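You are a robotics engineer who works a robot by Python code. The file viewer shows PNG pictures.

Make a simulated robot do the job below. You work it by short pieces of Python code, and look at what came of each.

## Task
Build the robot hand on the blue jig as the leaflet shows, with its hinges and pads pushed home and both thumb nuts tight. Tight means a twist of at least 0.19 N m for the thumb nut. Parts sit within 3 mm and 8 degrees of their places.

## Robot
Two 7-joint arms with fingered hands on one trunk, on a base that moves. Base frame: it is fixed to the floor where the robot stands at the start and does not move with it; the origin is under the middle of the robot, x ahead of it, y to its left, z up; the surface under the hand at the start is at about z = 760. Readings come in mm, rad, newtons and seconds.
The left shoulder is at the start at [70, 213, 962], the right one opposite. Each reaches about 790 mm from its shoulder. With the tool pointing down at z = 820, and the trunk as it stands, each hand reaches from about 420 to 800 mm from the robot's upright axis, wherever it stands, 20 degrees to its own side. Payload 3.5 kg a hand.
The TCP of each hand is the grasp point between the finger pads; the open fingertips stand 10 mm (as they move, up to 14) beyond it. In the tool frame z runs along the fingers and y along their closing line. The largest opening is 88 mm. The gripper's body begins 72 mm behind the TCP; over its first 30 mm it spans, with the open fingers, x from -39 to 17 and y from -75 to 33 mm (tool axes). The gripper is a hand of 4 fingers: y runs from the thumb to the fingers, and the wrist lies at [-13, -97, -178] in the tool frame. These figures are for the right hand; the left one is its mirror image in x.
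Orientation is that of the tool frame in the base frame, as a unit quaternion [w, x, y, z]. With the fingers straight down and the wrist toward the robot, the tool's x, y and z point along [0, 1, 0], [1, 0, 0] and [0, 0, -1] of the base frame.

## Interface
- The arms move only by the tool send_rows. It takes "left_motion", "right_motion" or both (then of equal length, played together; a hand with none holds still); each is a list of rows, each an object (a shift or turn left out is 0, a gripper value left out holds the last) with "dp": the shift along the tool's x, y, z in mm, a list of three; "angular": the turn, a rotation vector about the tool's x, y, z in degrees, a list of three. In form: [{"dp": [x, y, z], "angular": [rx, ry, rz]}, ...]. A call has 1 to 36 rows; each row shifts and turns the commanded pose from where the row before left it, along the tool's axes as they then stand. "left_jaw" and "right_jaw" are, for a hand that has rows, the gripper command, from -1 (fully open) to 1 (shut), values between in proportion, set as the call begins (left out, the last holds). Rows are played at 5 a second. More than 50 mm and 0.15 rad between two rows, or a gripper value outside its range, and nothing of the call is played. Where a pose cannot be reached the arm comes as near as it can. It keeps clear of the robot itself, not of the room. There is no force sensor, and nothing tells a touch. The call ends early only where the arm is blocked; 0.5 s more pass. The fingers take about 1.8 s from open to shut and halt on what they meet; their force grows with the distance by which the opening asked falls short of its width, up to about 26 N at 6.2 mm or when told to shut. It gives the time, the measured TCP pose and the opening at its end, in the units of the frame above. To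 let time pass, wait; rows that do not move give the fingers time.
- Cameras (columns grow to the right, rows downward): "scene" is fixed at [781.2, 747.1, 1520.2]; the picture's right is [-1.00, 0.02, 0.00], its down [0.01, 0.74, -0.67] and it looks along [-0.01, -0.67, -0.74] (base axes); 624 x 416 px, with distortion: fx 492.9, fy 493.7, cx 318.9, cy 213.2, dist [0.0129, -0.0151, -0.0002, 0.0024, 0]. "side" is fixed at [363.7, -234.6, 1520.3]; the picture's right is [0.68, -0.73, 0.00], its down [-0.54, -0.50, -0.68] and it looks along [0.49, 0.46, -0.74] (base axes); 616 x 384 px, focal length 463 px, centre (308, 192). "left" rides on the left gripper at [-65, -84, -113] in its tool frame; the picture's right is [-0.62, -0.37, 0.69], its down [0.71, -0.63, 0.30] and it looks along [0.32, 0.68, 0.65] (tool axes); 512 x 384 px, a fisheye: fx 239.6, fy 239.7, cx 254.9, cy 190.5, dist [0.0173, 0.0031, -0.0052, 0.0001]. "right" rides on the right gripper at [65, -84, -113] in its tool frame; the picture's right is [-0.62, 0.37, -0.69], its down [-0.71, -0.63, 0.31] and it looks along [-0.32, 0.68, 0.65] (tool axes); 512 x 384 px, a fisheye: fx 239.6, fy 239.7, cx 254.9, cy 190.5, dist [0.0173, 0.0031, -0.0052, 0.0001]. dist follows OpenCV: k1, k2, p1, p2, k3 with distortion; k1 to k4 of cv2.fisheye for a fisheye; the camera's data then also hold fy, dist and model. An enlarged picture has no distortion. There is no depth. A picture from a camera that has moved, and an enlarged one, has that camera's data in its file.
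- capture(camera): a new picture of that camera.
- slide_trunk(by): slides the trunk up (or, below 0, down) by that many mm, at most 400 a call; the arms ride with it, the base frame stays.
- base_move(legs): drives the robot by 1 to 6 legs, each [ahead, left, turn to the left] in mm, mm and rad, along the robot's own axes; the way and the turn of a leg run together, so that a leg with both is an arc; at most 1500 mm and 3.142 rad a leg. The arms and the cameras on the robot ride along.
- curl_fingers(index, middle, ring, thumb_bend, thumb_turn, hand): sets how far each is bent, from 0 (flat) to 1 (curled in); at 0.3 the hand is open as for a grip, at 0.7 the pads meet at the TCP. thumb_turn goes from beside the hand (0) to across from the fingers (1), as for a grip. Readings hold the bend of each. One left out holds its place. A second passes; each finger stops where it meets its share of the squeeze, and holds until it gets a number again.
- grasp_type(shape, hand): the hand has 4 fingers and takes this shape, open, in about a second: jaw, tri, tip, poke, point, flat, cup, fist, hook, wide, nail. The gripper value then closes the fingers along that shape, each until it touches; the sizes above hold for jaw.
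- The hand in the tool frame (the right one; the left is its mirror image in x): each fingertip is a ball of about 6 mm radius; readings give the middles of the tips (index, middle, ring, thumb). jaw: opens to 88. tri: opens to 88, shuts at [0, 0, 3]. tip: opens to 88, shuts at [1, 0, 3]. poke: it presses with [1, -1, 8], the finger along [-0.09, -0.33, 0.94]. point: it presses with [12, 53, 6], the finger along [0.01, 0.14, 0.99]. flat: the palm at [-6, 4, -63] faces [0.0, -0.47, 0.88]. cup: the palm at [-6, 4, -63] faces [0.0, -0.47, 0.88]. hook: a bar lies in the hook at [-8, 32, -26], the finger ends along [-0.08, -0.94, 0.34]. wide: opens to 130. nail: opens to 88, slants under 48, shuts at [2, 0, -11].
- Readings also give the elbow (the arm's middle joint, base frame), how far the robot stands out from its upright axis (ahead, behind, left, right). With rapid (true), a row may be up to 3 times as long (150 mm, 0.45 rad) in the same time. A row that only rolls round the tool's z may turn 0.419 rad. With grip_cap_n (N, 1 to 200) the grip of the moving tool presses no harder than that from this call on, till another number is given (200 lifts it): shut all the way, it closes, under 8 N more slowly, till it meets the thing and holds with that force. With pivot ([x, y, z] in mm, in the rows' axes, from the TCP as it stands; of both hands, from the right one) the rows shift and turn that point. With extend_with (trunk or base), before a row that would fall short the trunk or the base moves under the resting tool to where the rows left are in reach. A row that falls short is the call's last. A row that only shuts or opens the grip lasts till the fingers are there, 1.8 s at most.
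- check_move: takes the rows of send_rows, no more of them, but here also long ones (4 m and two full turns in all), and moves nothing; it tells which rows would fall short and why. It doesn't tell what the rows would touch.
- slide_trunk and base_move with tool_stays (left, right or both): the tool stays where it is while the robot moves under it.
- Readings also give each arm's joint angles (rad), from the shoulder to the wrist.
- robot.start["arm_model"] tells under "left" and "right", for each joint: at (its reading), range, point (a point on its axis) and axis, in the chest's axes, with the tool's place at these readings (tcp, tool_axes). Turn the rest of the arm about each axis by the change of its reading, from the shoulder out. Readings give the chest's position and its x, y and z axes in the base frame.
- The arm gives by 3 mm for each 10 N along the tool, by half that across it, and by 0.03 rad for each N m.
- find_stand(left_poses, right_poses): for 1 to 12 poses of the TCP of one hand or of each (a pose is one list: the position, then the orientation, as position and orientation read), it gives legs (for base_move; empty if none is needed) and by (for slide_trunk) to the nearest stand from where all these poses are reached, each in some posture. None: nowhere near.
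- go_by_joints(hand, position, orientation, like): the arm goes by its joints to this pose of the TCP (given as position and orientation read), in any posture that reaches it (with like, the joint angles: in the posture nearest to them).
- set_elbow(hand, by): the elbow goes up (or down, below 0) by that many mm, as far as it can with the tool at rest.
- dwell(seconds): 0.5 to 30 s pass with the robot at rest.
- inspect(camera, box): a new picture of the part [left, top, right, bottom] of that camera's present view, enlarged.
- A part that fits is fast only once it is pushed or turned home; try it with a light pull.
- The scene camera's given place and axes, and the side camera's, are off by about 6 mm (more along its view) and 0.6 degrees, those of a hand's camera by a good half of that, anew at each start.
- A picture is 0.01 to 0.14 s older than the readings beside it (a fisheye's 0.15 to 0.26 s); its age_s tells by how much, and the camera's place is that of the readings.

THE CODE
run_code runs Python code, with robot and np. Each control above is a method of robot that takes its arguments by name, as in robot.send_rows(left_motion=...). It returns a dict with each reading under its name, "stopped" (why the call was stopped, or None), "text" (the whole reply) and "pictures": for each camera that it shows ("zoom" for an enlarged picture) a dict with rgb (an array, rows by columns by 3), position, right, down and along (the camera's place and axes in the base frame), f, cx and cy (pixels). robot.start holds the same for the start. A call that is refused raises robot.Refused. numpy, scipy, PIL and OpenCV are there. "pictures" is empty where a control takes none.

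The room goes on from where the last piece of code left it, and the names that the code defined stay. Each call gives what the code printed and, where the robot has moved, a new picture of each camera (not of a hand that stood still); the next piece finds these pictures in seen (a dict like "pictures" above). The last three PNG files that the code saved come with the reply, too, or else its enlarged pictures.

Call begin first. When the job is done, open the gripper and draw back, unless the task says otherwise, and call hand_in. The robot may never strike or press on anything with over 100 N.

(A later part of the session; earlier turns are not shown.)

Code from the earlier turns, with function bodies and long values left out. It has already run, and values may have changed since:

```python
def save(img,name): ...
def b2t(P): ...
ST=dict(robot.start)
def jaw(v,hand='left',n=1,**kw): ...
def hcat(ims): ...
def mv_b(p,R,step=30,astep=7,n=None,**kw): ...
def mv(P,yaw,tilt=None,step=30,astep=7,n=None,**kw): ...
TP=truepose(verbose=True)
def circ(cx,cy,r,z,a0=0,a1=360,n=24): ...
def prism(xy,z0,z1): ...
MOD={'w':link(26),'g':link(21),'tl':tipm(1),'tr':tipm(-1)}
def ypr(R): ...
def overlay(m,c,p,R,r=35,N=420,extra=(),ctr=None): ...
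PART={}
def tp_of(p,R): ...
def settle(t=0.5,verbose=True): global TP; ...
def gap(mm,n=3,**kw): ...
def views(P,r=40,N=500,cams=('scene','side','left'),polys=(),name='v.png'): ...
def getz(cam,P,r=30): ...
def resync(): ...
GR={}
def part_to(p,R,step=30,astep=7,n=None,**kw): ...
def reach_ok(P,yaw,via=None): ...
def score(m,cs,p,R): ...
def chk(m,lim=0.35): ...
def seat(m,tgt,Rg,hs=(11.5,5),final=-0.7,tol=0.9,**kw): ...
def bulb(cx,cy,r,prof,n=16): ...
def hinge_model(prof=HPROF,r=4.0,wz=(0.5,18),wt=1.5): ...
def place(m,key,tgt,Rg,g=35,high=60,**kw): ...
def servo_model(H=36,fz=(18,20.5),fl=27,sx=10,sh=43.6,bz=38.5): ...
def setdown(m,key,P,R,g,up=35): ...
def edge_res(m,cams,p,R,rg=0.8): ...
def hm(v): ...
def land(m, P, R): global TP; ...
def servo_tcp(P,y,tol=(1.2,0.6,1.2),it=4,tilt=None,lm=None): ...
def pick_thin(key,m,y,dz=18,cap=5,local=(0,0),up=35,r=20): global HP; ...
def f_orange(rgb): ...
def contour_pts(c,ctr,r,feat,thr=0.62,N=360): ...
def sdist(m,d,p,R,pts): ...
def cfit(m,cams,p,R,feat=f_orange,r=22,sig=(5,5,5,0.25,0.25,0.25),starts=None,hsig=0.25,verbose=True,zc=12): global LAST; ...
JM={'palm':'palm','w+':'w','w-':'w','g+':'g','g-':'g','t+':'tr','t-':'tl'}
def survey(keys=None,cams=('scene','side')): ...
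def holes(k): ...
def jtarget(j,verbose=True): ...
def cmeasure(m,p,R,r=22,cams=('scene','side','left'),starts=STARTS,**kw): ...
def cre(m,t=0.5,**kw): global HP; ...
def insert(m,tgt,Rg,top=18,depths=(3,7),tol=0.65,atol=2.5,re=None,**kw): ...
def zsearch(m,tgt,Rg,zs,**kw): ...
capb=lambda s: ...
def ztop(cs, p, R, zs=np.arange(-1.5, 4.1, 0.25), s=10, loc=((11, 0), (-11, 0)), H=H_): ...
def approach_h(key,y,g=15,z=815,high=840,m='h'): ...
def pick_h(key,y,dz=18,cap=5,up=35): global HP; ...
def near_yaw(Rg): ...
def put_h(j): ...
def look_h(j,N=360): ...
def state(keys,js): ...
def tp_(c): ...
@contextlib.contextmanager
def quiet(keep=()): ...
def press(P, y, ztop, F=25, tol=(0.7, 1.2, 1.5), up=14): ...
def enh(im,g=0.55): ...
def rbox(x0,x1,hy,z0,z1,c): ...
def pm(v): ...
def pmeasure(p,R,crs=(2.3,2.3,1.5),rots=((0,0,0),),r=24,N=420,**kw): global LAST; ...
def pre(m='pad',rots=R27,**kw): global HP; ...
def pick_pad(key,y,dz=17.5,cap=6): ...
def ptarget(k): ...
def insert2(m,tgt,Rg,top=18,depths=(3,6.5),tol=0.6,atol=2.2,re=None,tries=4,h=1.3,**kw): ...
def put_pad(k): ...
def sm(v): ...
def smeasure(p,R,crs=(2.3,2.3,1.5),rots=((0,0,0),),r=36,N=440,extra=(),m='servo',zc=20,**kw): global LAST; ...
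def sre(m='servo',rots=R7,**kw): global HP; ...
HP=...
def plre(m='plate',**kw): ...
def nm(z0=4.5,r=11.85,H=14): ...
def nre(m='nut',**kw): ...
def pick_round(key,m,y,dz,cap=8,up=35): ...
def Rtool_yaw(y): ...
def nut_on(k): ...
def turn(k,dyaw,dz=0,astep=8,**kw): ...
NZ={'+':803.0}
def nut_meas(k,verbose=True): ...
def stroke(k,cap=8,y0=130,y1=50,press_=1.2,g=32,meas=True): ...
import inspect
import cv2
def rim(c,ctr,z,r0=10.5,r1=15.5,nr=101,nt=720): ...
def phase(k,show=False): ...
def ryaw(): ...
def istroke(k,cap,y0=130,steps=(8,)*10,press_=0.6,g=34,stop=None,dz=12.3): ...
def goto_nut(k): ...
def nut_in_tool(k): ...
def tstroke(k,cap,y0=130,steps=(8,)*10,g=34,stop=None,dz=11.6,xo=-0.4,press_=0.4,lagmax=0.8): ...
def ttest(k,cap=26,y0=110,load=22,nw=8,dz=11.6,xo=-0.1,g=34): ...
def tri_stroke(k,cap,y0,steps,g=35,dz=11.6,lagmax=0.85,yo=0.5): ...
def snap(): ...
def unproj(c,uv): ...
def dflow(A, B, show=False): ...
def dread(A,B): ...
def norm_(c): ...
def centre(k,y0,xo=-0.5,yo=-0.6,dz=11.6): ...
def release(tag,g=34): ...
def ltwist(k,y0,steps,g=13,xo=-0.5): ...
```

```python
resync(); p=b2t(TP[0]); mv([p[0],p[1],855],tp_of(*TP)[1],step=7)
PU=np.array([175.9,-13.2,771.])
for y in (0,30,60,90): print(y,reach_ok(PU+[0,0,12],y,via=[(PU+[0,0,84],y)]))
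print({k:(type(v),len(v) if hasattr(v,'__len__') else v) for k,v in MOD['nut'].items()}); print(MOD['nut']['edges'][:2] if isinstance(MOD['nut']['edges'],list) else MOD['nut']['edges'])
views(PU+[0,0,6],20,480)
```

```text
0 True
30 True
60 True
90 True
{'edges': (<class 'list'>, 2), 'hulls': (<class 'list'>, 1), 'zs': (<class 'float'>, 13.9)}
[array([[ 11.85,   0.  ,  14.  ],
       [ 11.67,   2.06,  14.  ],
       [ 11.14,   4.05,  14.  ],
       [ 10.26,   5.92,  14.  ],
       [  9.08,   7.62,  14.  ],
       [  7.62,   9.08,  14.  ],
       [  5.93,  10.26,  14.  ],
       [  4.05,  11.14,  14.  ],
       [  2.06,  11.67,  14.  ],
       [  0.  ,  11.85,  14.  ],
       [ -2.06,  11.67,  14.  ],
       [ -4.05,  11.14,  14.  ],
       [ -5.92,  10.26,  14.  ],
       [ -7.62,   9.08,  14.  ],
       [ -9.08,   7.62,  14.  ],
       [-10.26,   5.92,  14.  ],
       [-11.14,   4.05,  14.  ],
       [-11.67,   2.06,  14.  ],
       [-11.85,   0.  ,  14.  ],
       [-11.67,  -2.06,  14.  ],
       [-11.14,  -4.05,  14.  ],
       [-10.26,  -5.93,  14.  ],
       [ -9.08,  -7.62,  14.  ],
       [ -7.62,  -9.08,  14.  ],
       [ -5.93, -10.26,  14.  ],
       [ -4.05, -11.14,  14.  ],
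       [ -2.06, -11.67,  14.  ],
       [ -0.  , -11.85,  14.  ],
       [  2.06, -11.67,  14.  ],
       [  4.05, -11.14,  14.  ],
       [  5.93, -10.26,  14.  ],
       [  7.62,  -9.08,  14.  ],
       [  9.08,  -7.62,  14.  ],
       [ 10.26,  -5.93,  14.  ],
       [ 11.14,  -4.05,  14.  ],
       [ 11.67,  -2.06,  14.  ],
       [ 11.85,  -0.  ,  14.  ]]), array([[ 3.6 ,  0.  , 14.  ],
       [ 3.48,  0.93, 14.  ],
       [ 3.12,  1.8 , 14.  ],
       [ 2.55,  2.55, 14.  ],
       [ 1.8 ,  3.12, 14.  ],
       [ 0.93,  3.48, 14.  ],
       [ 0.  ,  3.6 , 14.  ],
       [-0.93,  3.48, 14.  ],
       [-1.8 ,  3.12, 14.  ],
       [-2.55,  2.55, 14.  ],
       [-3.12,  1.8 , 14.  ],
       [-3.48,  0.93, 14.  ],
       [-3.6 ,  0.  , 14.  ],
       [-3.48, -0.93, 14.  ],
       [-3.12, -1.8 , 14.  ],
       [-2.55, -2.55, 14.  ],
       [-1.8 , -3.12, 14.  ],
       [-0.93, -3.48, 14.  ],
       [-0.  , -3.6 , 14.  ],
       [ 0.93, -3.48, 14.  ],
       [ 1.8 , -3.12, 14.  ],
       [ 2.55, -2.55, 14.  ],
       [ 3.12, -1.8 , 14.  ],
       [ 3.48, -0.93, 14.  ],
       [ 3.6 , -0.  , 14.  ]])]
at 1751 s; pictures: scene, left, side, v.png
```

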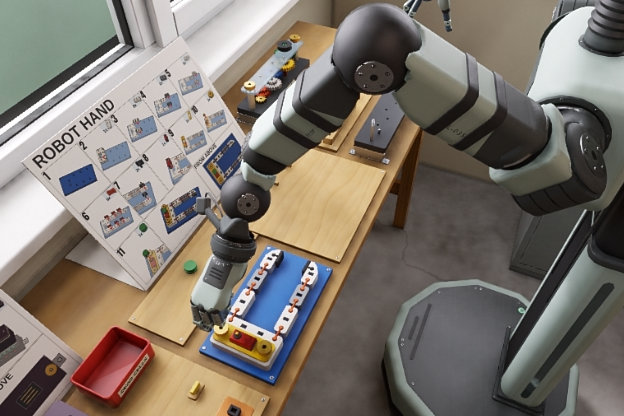

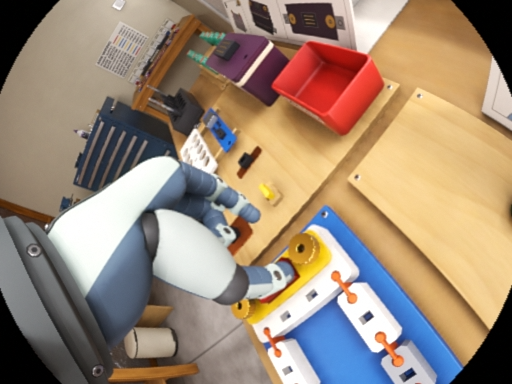

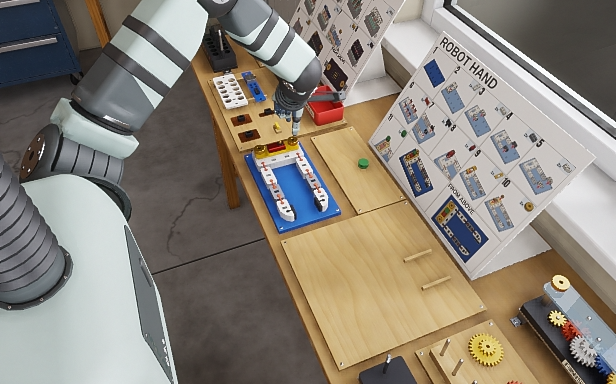

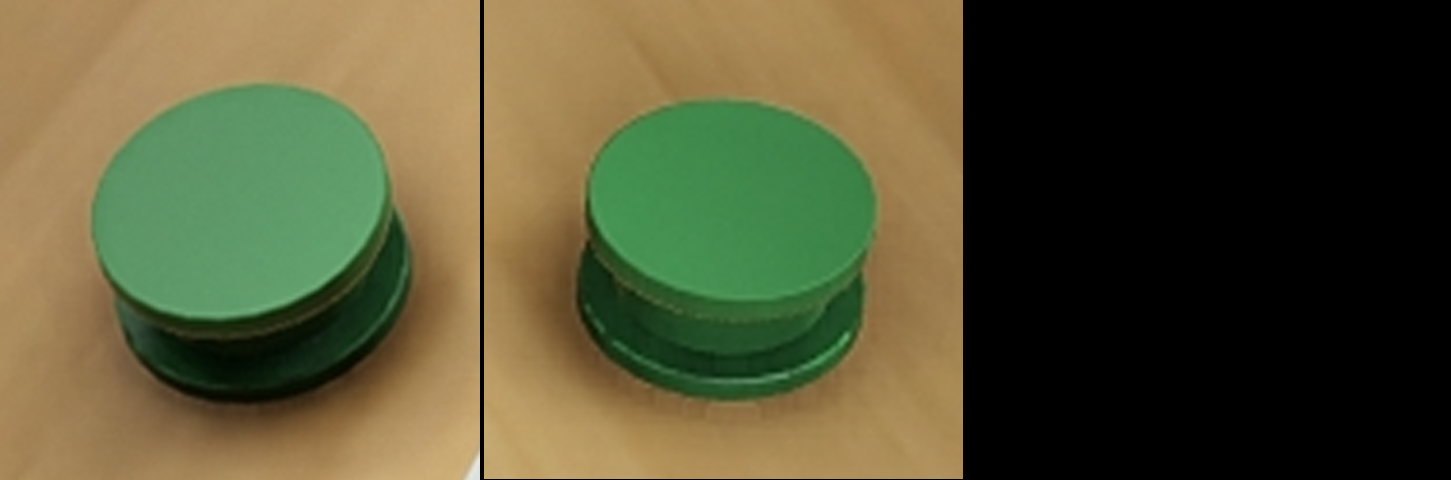

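```python
def pum(r=12,H=12,zt=9.2,zb=2.2): 
    c=circ(0,0,r,0,n=36)[:-1,:2]
    return dict(edges=[circ(0,0,r-0.2,H,n=36)],hulls=[prism(c,zt,H),prism(c,0,zb)],zs=H-0.1)
MOD['pulley']=pum(); 
resync(); mv([PU[0]-10,PU[1],855],40); gap(38); settle(0.5); resync(); mv([PU[0],PU[1],825],40,step=10); settle(0.5)
q=smeasure(PU,np.eye(3),m='pulley',zc=7,r=20,crs=(2,2,0.01),sig=(5,5,0.05,1e-3,1e-3,1e-3),N=480); print(q[0],score('pulley',LAST['cs'],*q))
```

```text
pnp ['J1', 'T3', 'U1'] res 0.5 d [-0.05  0.12  0.65]
  TCP [163.92 -11.12 896.65] yaw 39.62 tilt [-0.38 -0.15] true-cmd [-1.98  2.08 41.65] gap 38.7
  pnp ['J1', 'T1', 'T3', 'U1'] res 0.5 d [-0.77 -0.29  1.1 ]
  TCP [177.39 -16.82 827.1 ] yaw 40.12 tilt [0.16 0.05] true-cmd [ 1.49 -3.62  2.1 ] gap 38.7
  fit [175.4  -13.65 770.99] yaw 0.00 lean [-0.01 -0.01] inl ['115/128', '76/132', '87/124']
[175.4  -13.65 770.99] [0.875, 0.6287878787878788, 0.7661290322580645]
at 1757 s; pictures: scene, left, side, v.png
```

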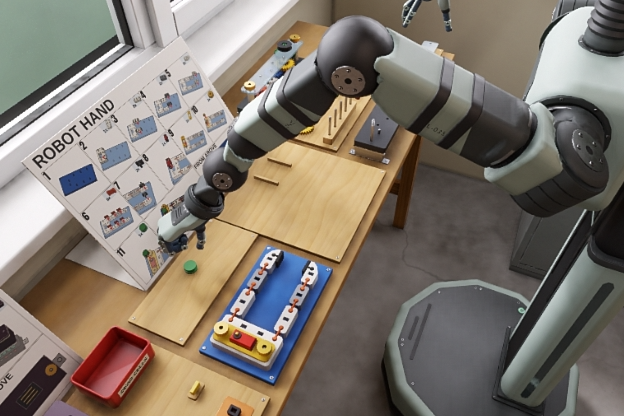

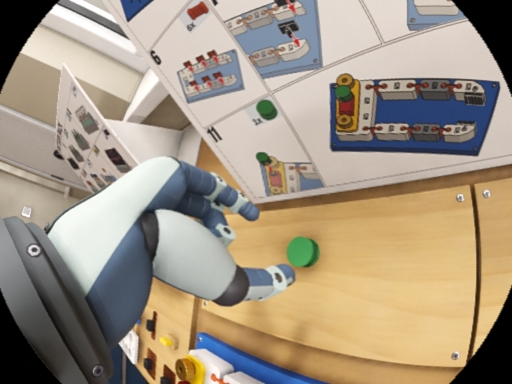

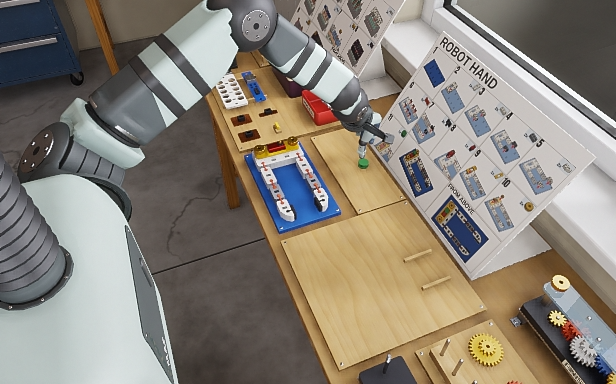

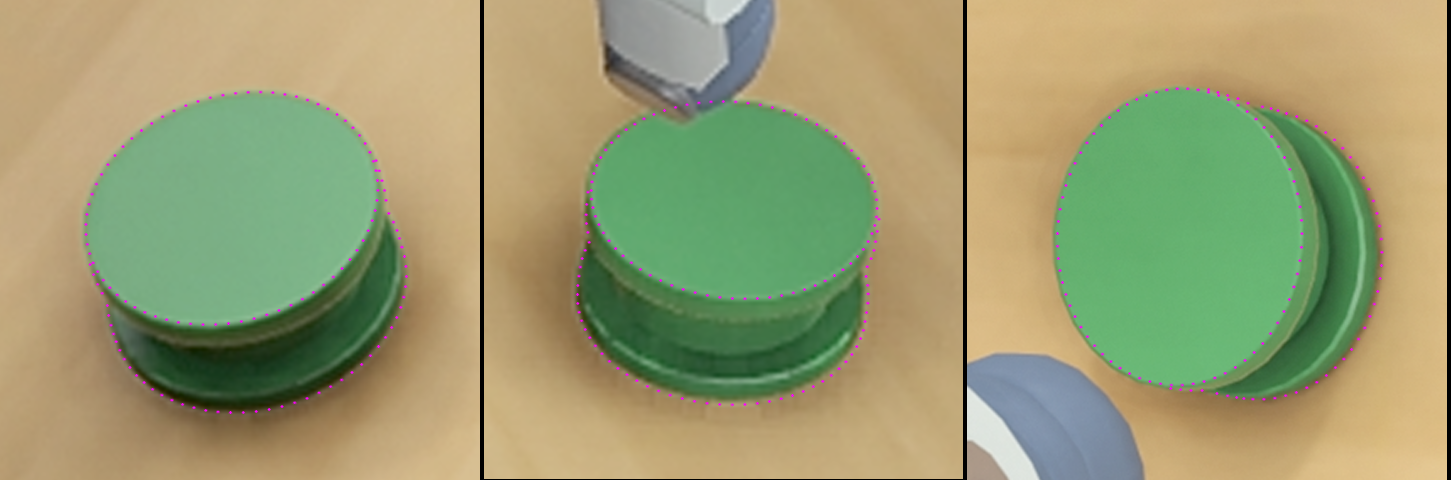

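```python
PART['pulley']=(q[0].copy(),np.eye(3))
z1=robot.inspect(camera='left',box=[215,85,335,205])['pictures']['zoom']['rgb']; z2=robot.inspect(camera='left',box=[320,55,510,175])['pictures']['zoom']['rgb']
save(cv2.resize(z1,None,fx=1.6,fy=1.6,interpolation=cv2.INTER_CUBIC),'v1.png'); save(cv2.resize(z2,None,fx=2,fy=2,interpolation=cv2.INTER_CUBIC),'v.png')
```

```text
at 1757 s; pictures: v1.png, v.png
```

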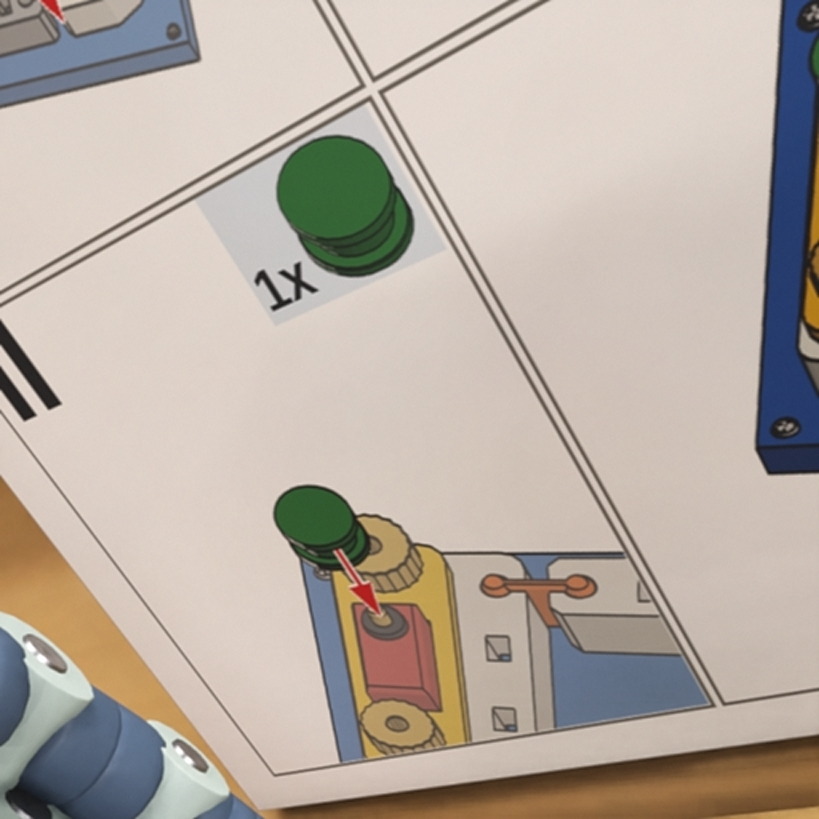

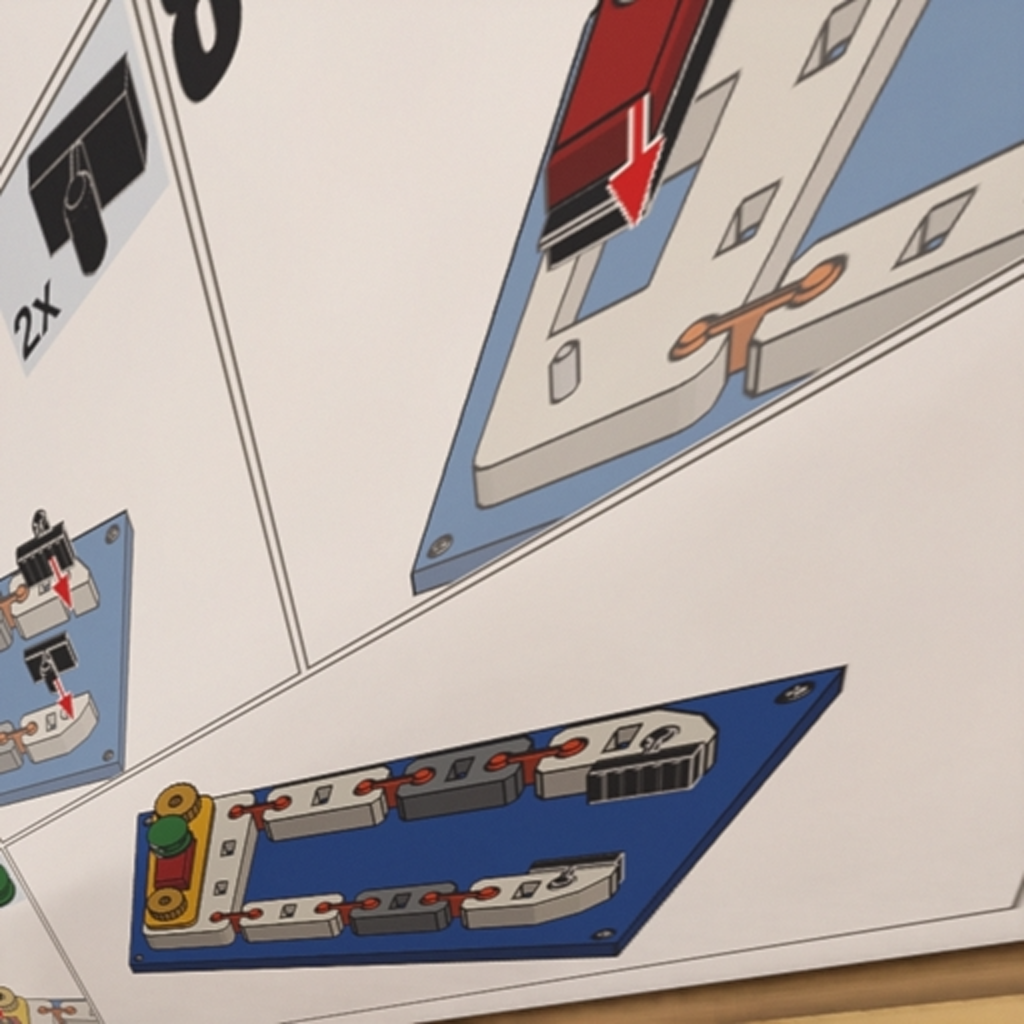

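```python
pick_round('pulley','pulley',40,11.6,cap=9); print(HP[0],ypr(HP[1]),GR['p'])
```

```text
fit [175.33 -13.56 771.01] yaw 0.00 lean [-0.01 -0.  ] inl ['117/128', '83/132', '103/124']
  tcp err (tool axes) [0.78 0.23 1.2 ]
  tcp err (tool axes) [0.4  0.34 0.43]
  gap 20.0 [0.2, 15.8, 3.4] [0.5, -15.9, 1.3]
  fit [175.19 -14.42 808.19] yaw -0.02 lean [0.13 2.12] inl ['70/128', '52/133', '62/126']
     TCP [174.9  -14.35 819.45] yaw 40.1 tilt [0.14 0.07] true-cmd [-0.18 -0.66  1.69] in hand [-0.25  0.21 11.26] gap 20.0
[175.19 -14.42 808.19] (np.float64(-0.02333864096962765), array([0.13, 2.12])) [-0.25  0.21 11.26]
at 1765 s; pictures: scene, left, side, v.png
```

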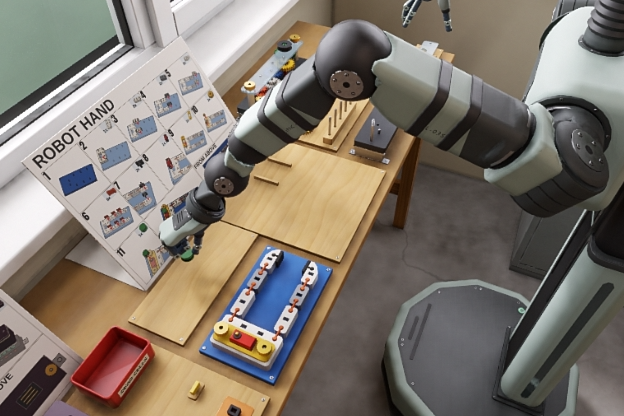

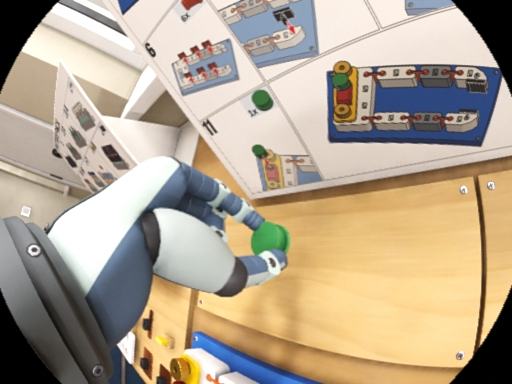

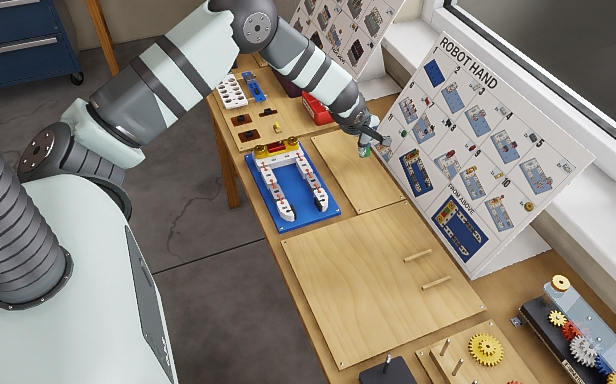

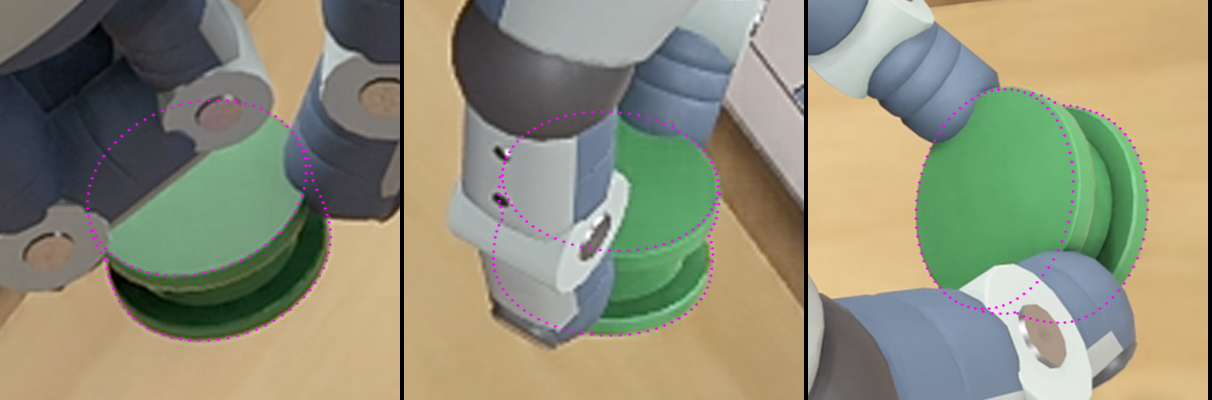

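```python
print(PART['servo'][0],ypr(PART['servo'][1])); print([ (np.round(e.mean(0),1),np.round(np.ptp(e,axis=0),1)) for e in MOD['servotop']['edges']],[ (np.round(np.array(h).min(0),1),np.round(np.array(h).max(0),1)) for h in MOD['servotop']['hulls']] if isinstance(MOD['servotop']['hulls'][0],np.ndarray) else type(MOD['servotop']['hulls'][0]))
resync(); part_to([HP[0][0],HP[0][1],845],Rtool_yaw(40),step=12); part_to([10,50,845],Rtool_yaw(90)); settle(0.6)
SH=np.array([10.1,87.6,811.5])
MOD['shaft']=dict(edges=[circ(0,0,7,0,n=24),circ(0,0,2.3,6.5)],hulls=[prism(circ(0,0,2.75,0,n=24)[:-1,:2],1.5,6.2)],zs=0.1)
cs=[getz(c,SH+[0,0,3],14) for c in ('scene','side','left')]
save(hcat([overlay(MOD['shaft'],c,SH,np.eye(3),r=14,N=480,ctr=SH+[0,0,3]) for c in cs]),'v.png')
```

```text
[  0.09  87.82 774.44] (np.float64(0.8056446706744802), array([0.02, 0.02]))
[(array([-3.8, -1.8, 35.4]), array([37.7, 17.5,  0. ]))] [(array([-19.7,  -9.7,  20.6]), array([19.7,  9.7, 35.4])), (array([-26.7,  -9.2,  18.1]), array([26.7,  9.2, 20.7])), (array([ 7.3, -2.7, 35.4]), array([12.7,  2.7, 43.5]))]
  pnp ['J1', 'T1'] res 0.5 d [-0.94 -0.47  0.44]
  TCP [ 13.16  50.85 852.64] yaw 89.71 tilt [-1.18  1.41] true-cmd [ 3.1   1.31 -3.61] gap 20.0
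at 1768 s; pictures: scene, left, side, v.png
```

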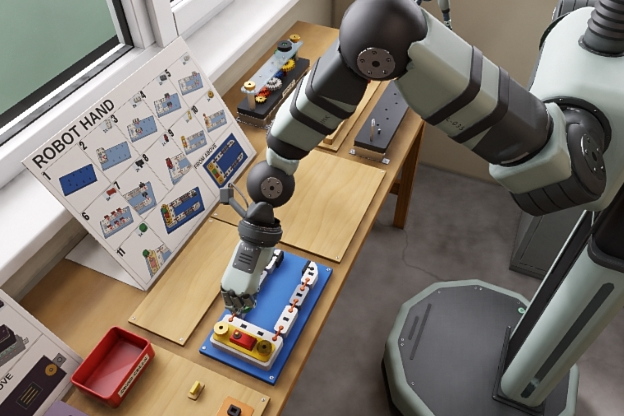

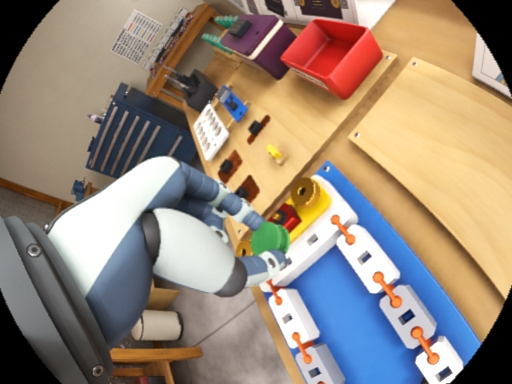

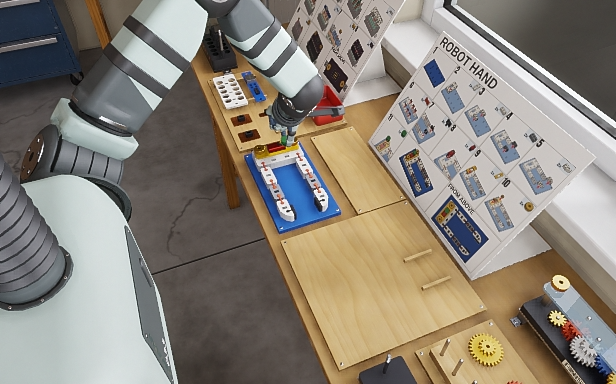

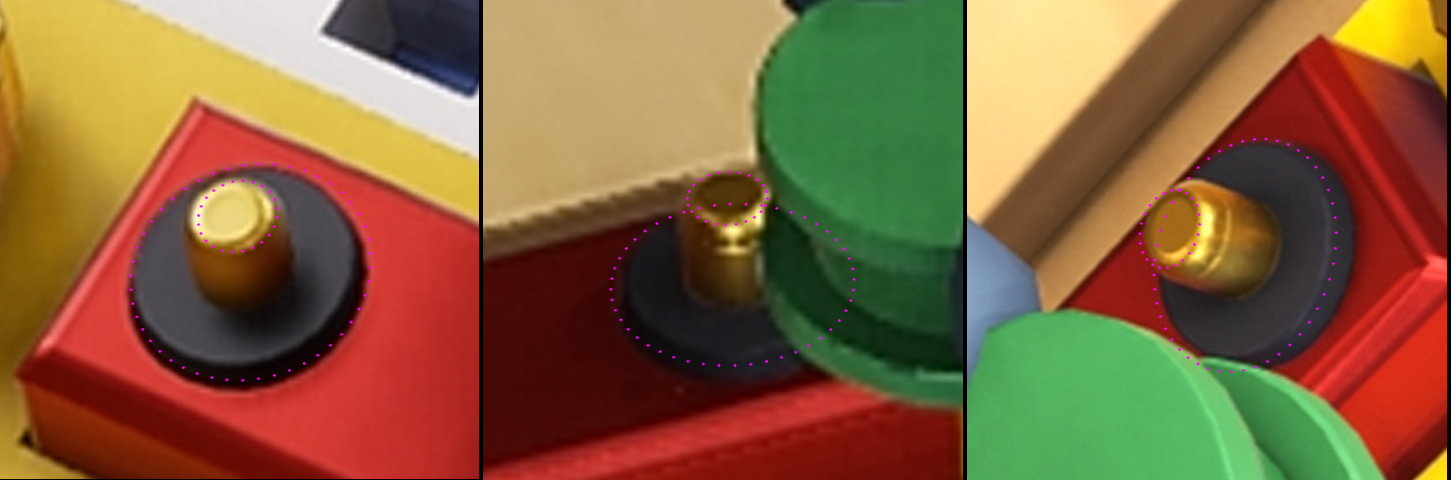

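```python
SH=np.array([10.25,87.6,811.5]); resync()
part_to([SH[0],SH[1],840],Rtool_yaw(90),step=15); nre('pulley')
part_to([SH[0],SH[1],823],Rtool_yaw(90),step=5); nre('pulley')
for i in range(6):
    e=np.linalg.norm((HP[0]-SH)[:2]); l=np.linalg.norm(ypr(HP[1])[1])
    if e<0.45 and l<1.8 and HP[0][2]<820.8: break
    part_to([SH[0],SH[1],819.8],Rtool_yaw(90),step=3); nre('pulley')
```

```text
fit [  8.16  87.9  840.97] yaw 49.84 lean [2.07 0.5 ] inl ['26/124', '56/134', '85/127']
     TCP [  8.37  87.55 852.04] yaw 90.0 tilt [-1.8   1.43] true-cmd [-1.94  0.42  0.78] in hand [-0.07  0.01 11.08] gap 20.0
  fit [ 10.18  87.73 823.75] yaw 49.87 lean [-0.35 -1.4 ] inl ['35/125', '56/132', '84/126']
     TCP [ 10.24  86.78 835.28] yaw 90.1 tilt [-1.98 -0.66] true-cmd [ 0.18 -0.37  1.22] in hand [ 0.19  0.55 11.55] gap 20.0
  fit [  9.39  88.34 820.21] yaw 49.86 lean [0.33 0.47] inl ['35/123', '52/134', '86/126']
     TCP [  9.59  87.57 831.85] yaw 90.1 tilt [-0.97 -0.38] true-cmd [-0.79  0.64  0.5 ] in hand [ 0.27  0.57 11.65] gap 20.0
  fit [  9.94  86.63 819.8 ] yaw 49.84 lean [0.03 0.69] inl ['38/126', '58/133', '86/126']
     TCP [ 10.01  86.08 831.26] yaw 90.0 tilt [-0.88 -0.4 ] true-cmd [-0.37 -0.66 -0.18] in hand [ 0.15  0.38 11.46] gap 20.0
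  fit [ 10.5   87.46 820.45] yaw 49.86 lean [-0.29 -0.45] inl ['35/125', '55/132', '86/126']
     TCP [ 10.6   86.57 832.09] yaw 90.1 tilt [-1.49 -0.63] true-cmd [ 0.29 -0.33  0.84] in hand [ 0.23  0.59 11.66] gap 20.0
at 1775 s; pictures: scene, left, side, v.png
```

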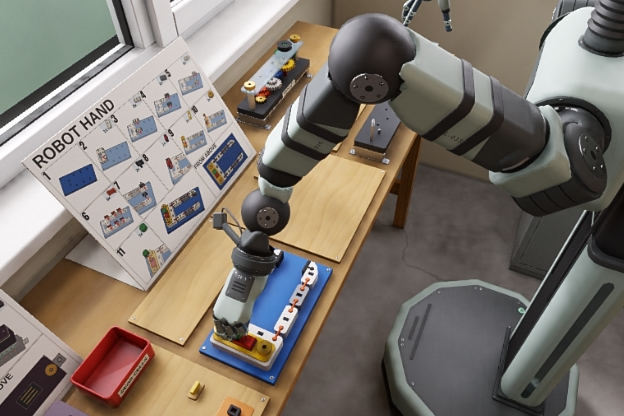

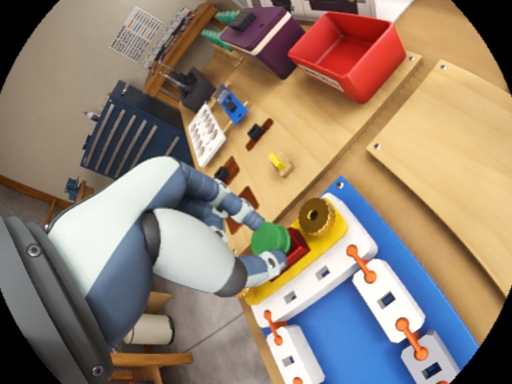

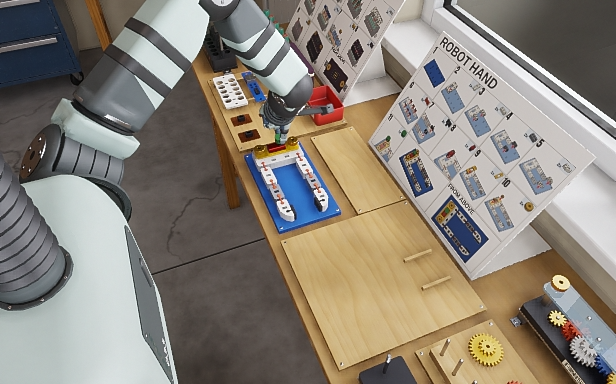

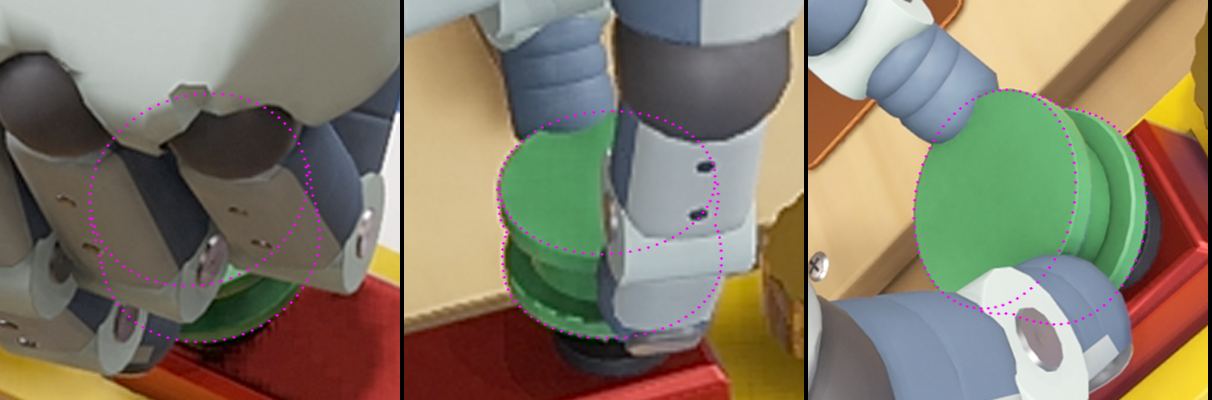

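```python
mv_b(TP[0]-[0,0,HP[0][2]-816.0],TP[1],step=2); nre('pulley')
if HP[0][2]<817.0 and np.linalg.norm(ypr(HP[1])[1])<5:
    mv_b(TP[0]-[0,0,HP[0][2]-812.0],TP[1],step=2); nre('pulley')
```

```text
fit [ 10.48  88.01 815.21] yaw 49.89 lean [ 2.34 -0.88] inl ['33/123', '66/134', '75/128']
     TCP [ 11.05  87.44 826.6 ] yaw 90.1 tilt [-1.58 -0.68] true-cmd [ 0.45  0.87 -1.04] in hand [ 0.71  0.26 11.39] gap 20.0
  fit [ 10.32  88.   812.39] yaw 49.80 lean [-0.55 -0.85] inl ['35/125', '69/132', '75/126']
     TCP [ 10.24  87.53 823.34] yaw 90.0 tilt [-1.48 -0.67] true-cmd [-0.81  0.1  -0.05] in hand [ 0.05  0.18 10.95] gap 20.0
at 1777 s; pictures: scene, left, side, v.png
```

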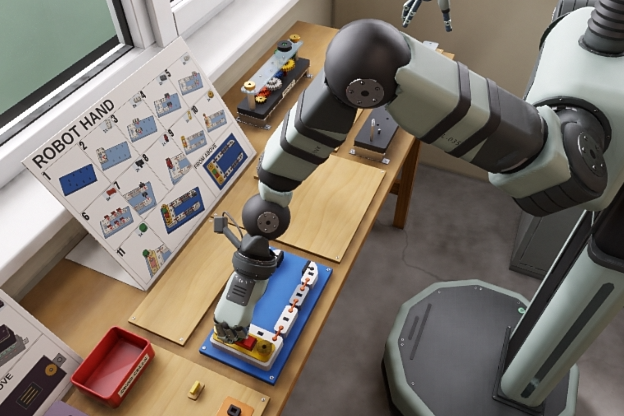

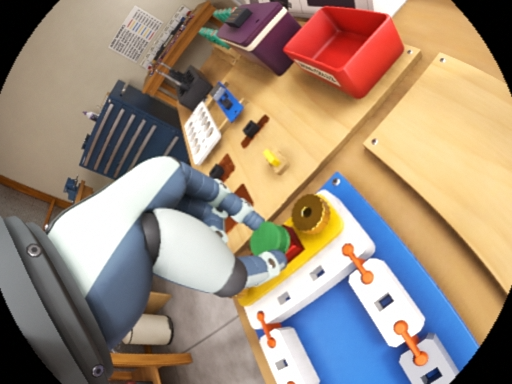

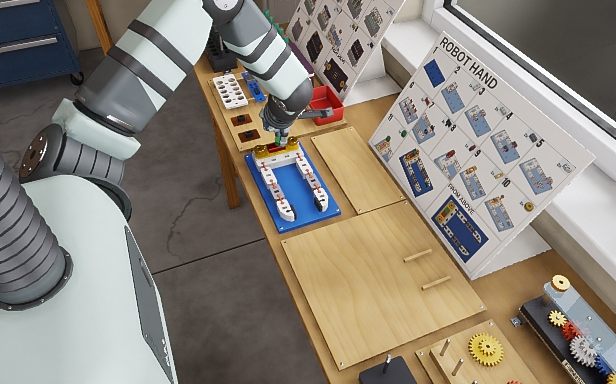

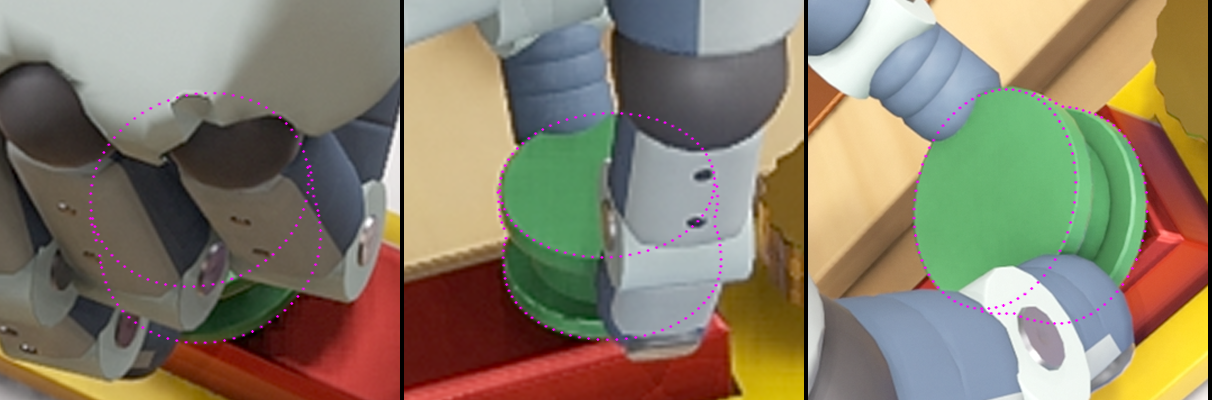

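```python
mv_b(TP[0]-[0,0,2.2],TP[1],step=1); nre('pulley')
gap(36); settle(0.5); resync(); mv_b(TP[0]+[0,0,32],TP[1],step=6); mv([0,45,862],90); settle(0.6)
q=smeasure(np.array([10.3,87.8,811.8]),np.eye(3),m='pulley',zc=7,r=20,crs=(1.5,1.5,1.5),sig=(2,2,3,0.05,0.05,1e-3),N=480); PART['pulley']=q
```

```text
fit [ 10.1   87.4  812.22] yaw 49.83 lean [-0.45 -1.22] inl ['35/125', '68/132', '80/126']
     TCP [ 10.02  86.75 822.56] yaw 90.0 tilt [-1.67 -0.66] true-cmd [-0.21 -0.78  1.43] in hand [ 0.04  0.35 10.36] gap 20.0
  pnp ['J1', 'T1'] res 0.2 d [-0.08 -0.    0.32]
  TCP [ 10.33  86.57 821.82] yaw 90.12 tilt [-1.61 -0.58] true-cmd [ 0.31 -0.18 -0.74] gap 36.4
  pnp ['J1', 'T1'] res 0.6 d [0.37 0.3  0.02]
  TCP [ -1.41  43.8  860.82] yaw 90.09 tilt [-0.19 -0.3 ] true-cmd [-1.41 -1.2  -1.18] gap 36.4
  fit [  9.94  87.44 812.21] yaw 0.00 lean [ 0.77 -1.87] inl ['63/125', '63/132', '117/128']
at 1784 s; pictures: scene, left, side, v.png
```

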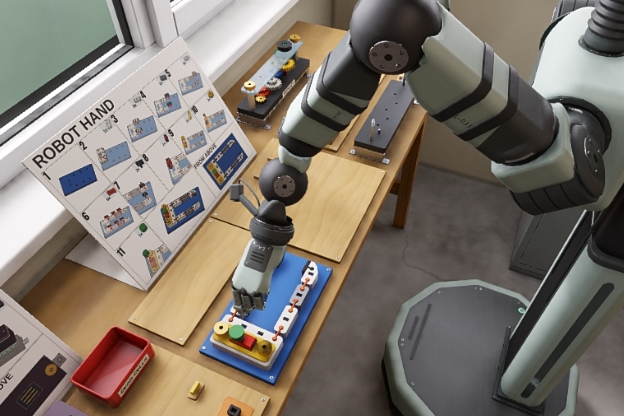

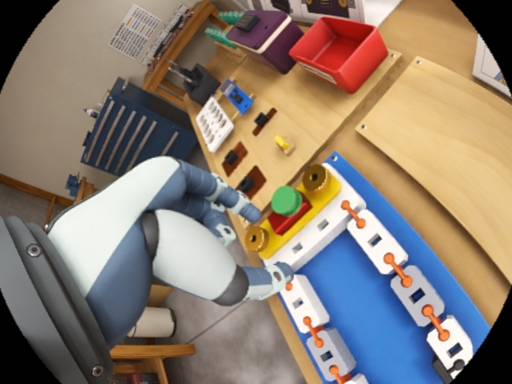

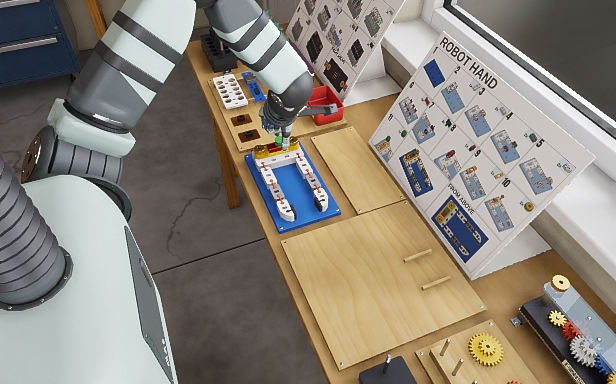

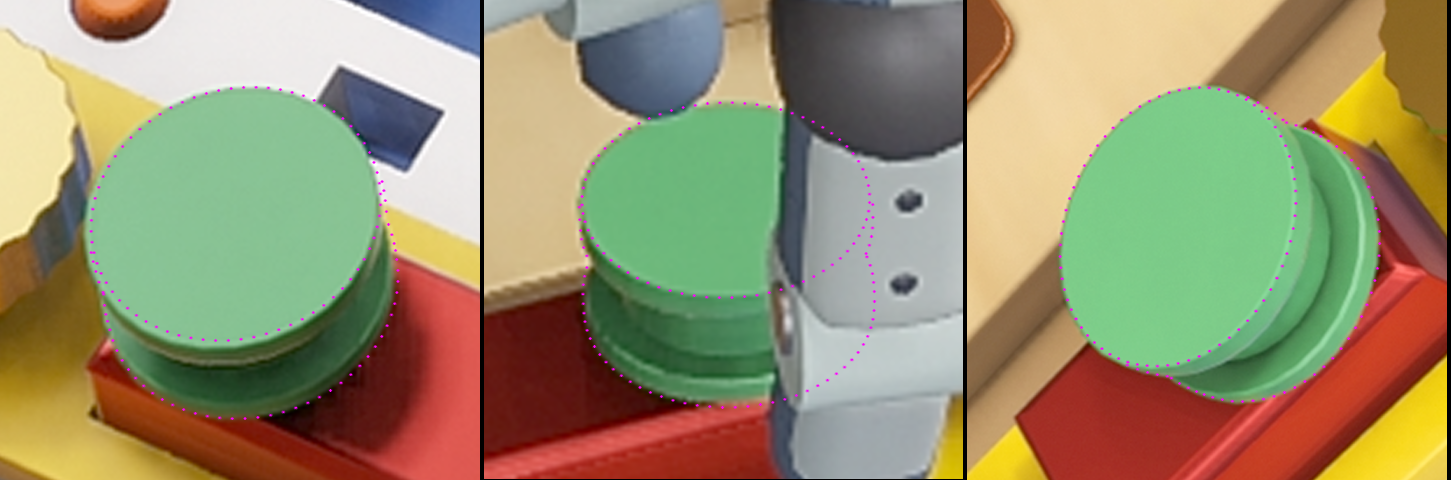

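```python
jaw(1,n=2,grip_cap_n=5); settle(0.5,False); print(ST['left_fingertips'])
im=press(np.array([10.1,87.6]),90,824.0,F=25)
resync(); mv([-15,35,875],90); gap(36); settle(0.6)
q=smeasure(np.array([10.3,87.8,811.8]),np.eye(3),m='pulley',zc=7,r=20,crs=(1.5,1.5,1.5),sig=(2,2,3,0.05,0.05,1e-3),N=440); PART['pulley']=q; save(hcat([LAST['im'],im]),'v.png')
```

```text
[[-3.0, 2.0, 3.3], [7.3, -4.0, -46.0], [21.4, -5.0, -51.1], [-0.2, -6.1, 1.7]]
  tcp err (tool axes) [-0.36 -0.23  0.4 ]
  pressed at [ 11.7   88.27 831.87] F~30 N [-1.5, 2.1, 2.8] [0.8, -6.3, 2.2]
  pnp ['J1', 'T1'] res 0.2 d [-0.45 -0.84 -0.37]
  TCP [-15.17  32.46 875.53] yaw 89.94 tilt [-0.01  0.15] true-cmd [-0.17 -2.54  0.53] gap 35.7
  fit [ 10.37  87.88 812.4 ] yaw -0.00 lean [-0.22 -2.21] inl ['79/125', '66/132', '111/126']
at 1800 s; pictures: scene, left, side, v.png
```

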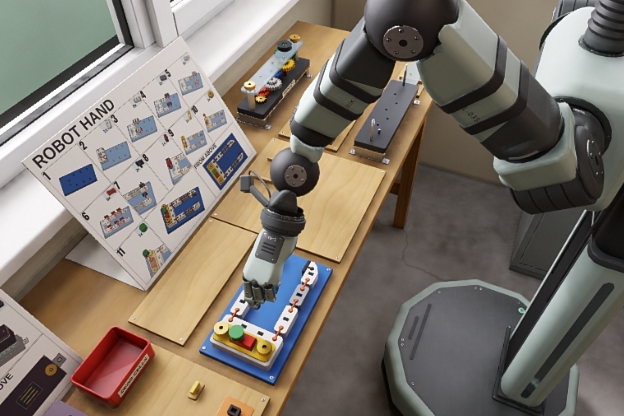

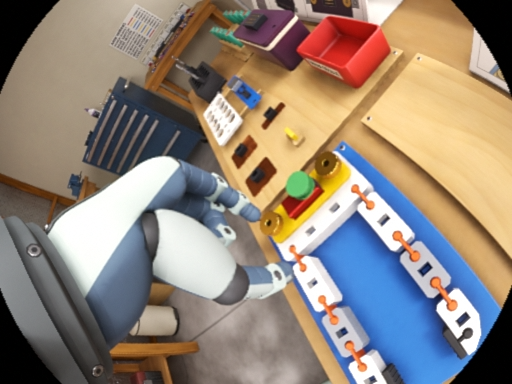

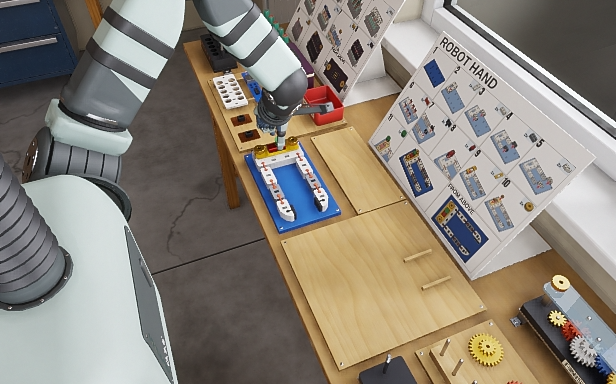

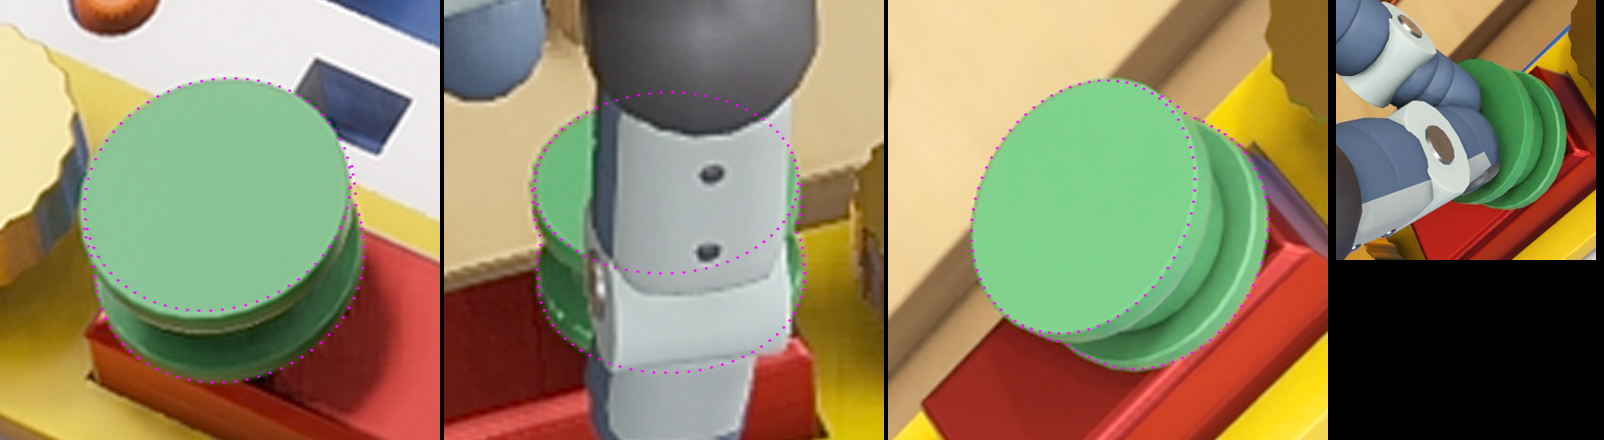

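```python
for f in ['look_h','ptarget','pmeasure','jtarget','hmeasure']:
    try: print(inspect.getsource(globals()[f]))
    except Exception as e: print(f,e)
print(JM); OLD={k:(PART[k][0].copy(),PART[k][1].copy()) for k in PART}
resync(); mv([-15,35,900],90); mv([-60,-230,900],45); settle(0.6)
survey()
for k in JM: print(k,PART[k][0],'%.2f'%ypr(PART[k][1])[0],'moved',PART[k][0]-OLD[k][0])
views(np.array([0,0,790.]),150,800,cams=('scene','side'))
```

```text
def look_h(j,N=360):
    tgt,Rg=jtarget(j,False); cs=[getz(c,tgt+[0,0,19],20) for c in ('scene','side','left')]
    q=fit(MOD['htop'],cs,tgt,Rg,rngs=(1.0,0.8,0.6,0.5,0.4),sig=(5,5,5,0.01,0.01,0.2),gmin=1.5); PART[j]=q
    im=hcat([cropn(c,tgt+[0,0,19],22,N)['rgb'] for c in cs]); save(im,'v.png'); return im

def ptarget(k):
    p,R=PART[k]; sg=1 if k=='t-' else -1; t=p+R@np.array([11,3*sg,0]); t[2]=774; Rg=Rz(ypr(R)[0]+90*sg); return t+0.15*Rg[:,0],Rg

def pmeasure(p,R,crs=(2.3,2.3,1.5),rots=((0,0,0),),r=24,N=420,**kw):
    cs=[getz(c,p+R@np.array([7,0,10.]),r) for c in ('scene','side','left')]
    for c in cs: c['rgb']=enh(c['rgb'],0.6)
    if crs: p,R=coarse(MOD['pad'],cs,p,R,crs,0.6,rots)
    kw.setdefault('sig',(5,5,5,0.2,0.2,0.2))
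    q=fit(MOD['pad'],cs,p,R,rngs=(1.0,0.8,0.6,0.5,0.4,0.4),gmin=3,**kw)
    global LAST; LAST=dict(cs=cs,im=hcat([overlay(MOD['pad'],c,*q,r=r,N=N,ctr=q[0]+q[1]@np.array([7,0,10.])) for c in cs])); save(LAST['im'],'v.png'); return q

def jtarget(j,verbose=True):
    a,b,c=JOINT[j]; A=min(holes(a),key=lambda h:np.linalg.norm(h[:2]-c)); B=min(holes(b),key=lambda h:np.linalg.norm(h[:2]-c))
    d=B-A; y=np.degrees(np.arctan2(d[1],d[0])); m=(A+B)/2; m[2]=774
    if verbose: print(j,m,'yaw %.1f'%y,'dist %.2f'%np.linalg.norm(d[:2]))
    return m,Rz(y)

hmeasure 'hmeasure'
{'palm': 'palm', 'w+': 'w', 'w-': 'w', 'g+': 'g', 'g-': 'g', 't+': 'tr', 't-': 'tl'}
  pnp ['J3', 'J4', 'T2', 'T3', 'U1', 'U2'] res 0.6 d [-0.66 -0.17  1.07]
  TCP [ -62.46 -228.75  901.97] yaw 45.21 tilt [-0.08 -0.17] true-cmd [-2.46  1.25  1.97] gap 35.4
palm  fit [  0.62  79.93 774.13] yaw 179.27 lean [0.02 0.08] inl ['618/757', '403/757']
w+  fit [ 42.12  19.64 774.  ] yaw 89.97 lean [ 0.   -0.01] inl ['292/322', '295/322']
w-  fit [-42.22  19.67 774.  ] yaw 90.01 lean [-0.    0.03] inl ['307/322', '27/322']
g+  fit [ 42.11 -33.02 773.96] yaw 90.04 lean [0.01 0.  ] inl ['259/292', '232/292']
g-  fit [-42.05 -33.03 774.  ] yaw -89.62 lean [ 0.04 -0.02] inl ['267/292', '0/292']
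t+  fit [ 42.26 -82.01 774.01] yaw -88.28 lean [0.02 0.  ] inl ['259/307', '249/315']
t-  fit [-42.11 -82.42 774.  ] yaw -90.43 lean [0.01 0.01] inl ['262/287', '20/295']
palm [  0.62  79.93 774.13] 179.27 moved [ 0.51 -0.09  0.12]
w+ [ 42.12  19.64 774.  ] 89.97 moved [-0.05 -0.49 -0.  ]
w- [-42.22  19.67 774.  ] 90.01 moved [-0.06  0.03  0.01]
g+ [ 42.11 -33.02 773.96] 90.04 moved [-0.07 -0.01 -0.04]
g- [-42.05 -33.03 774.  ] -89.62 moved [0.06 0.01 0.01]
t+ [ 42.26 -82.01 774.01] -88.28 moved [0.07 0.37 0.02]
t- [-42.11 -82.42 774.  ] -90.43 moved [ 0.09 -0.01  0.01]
at 1803 s; pictures: scene, left, side, v.png
```

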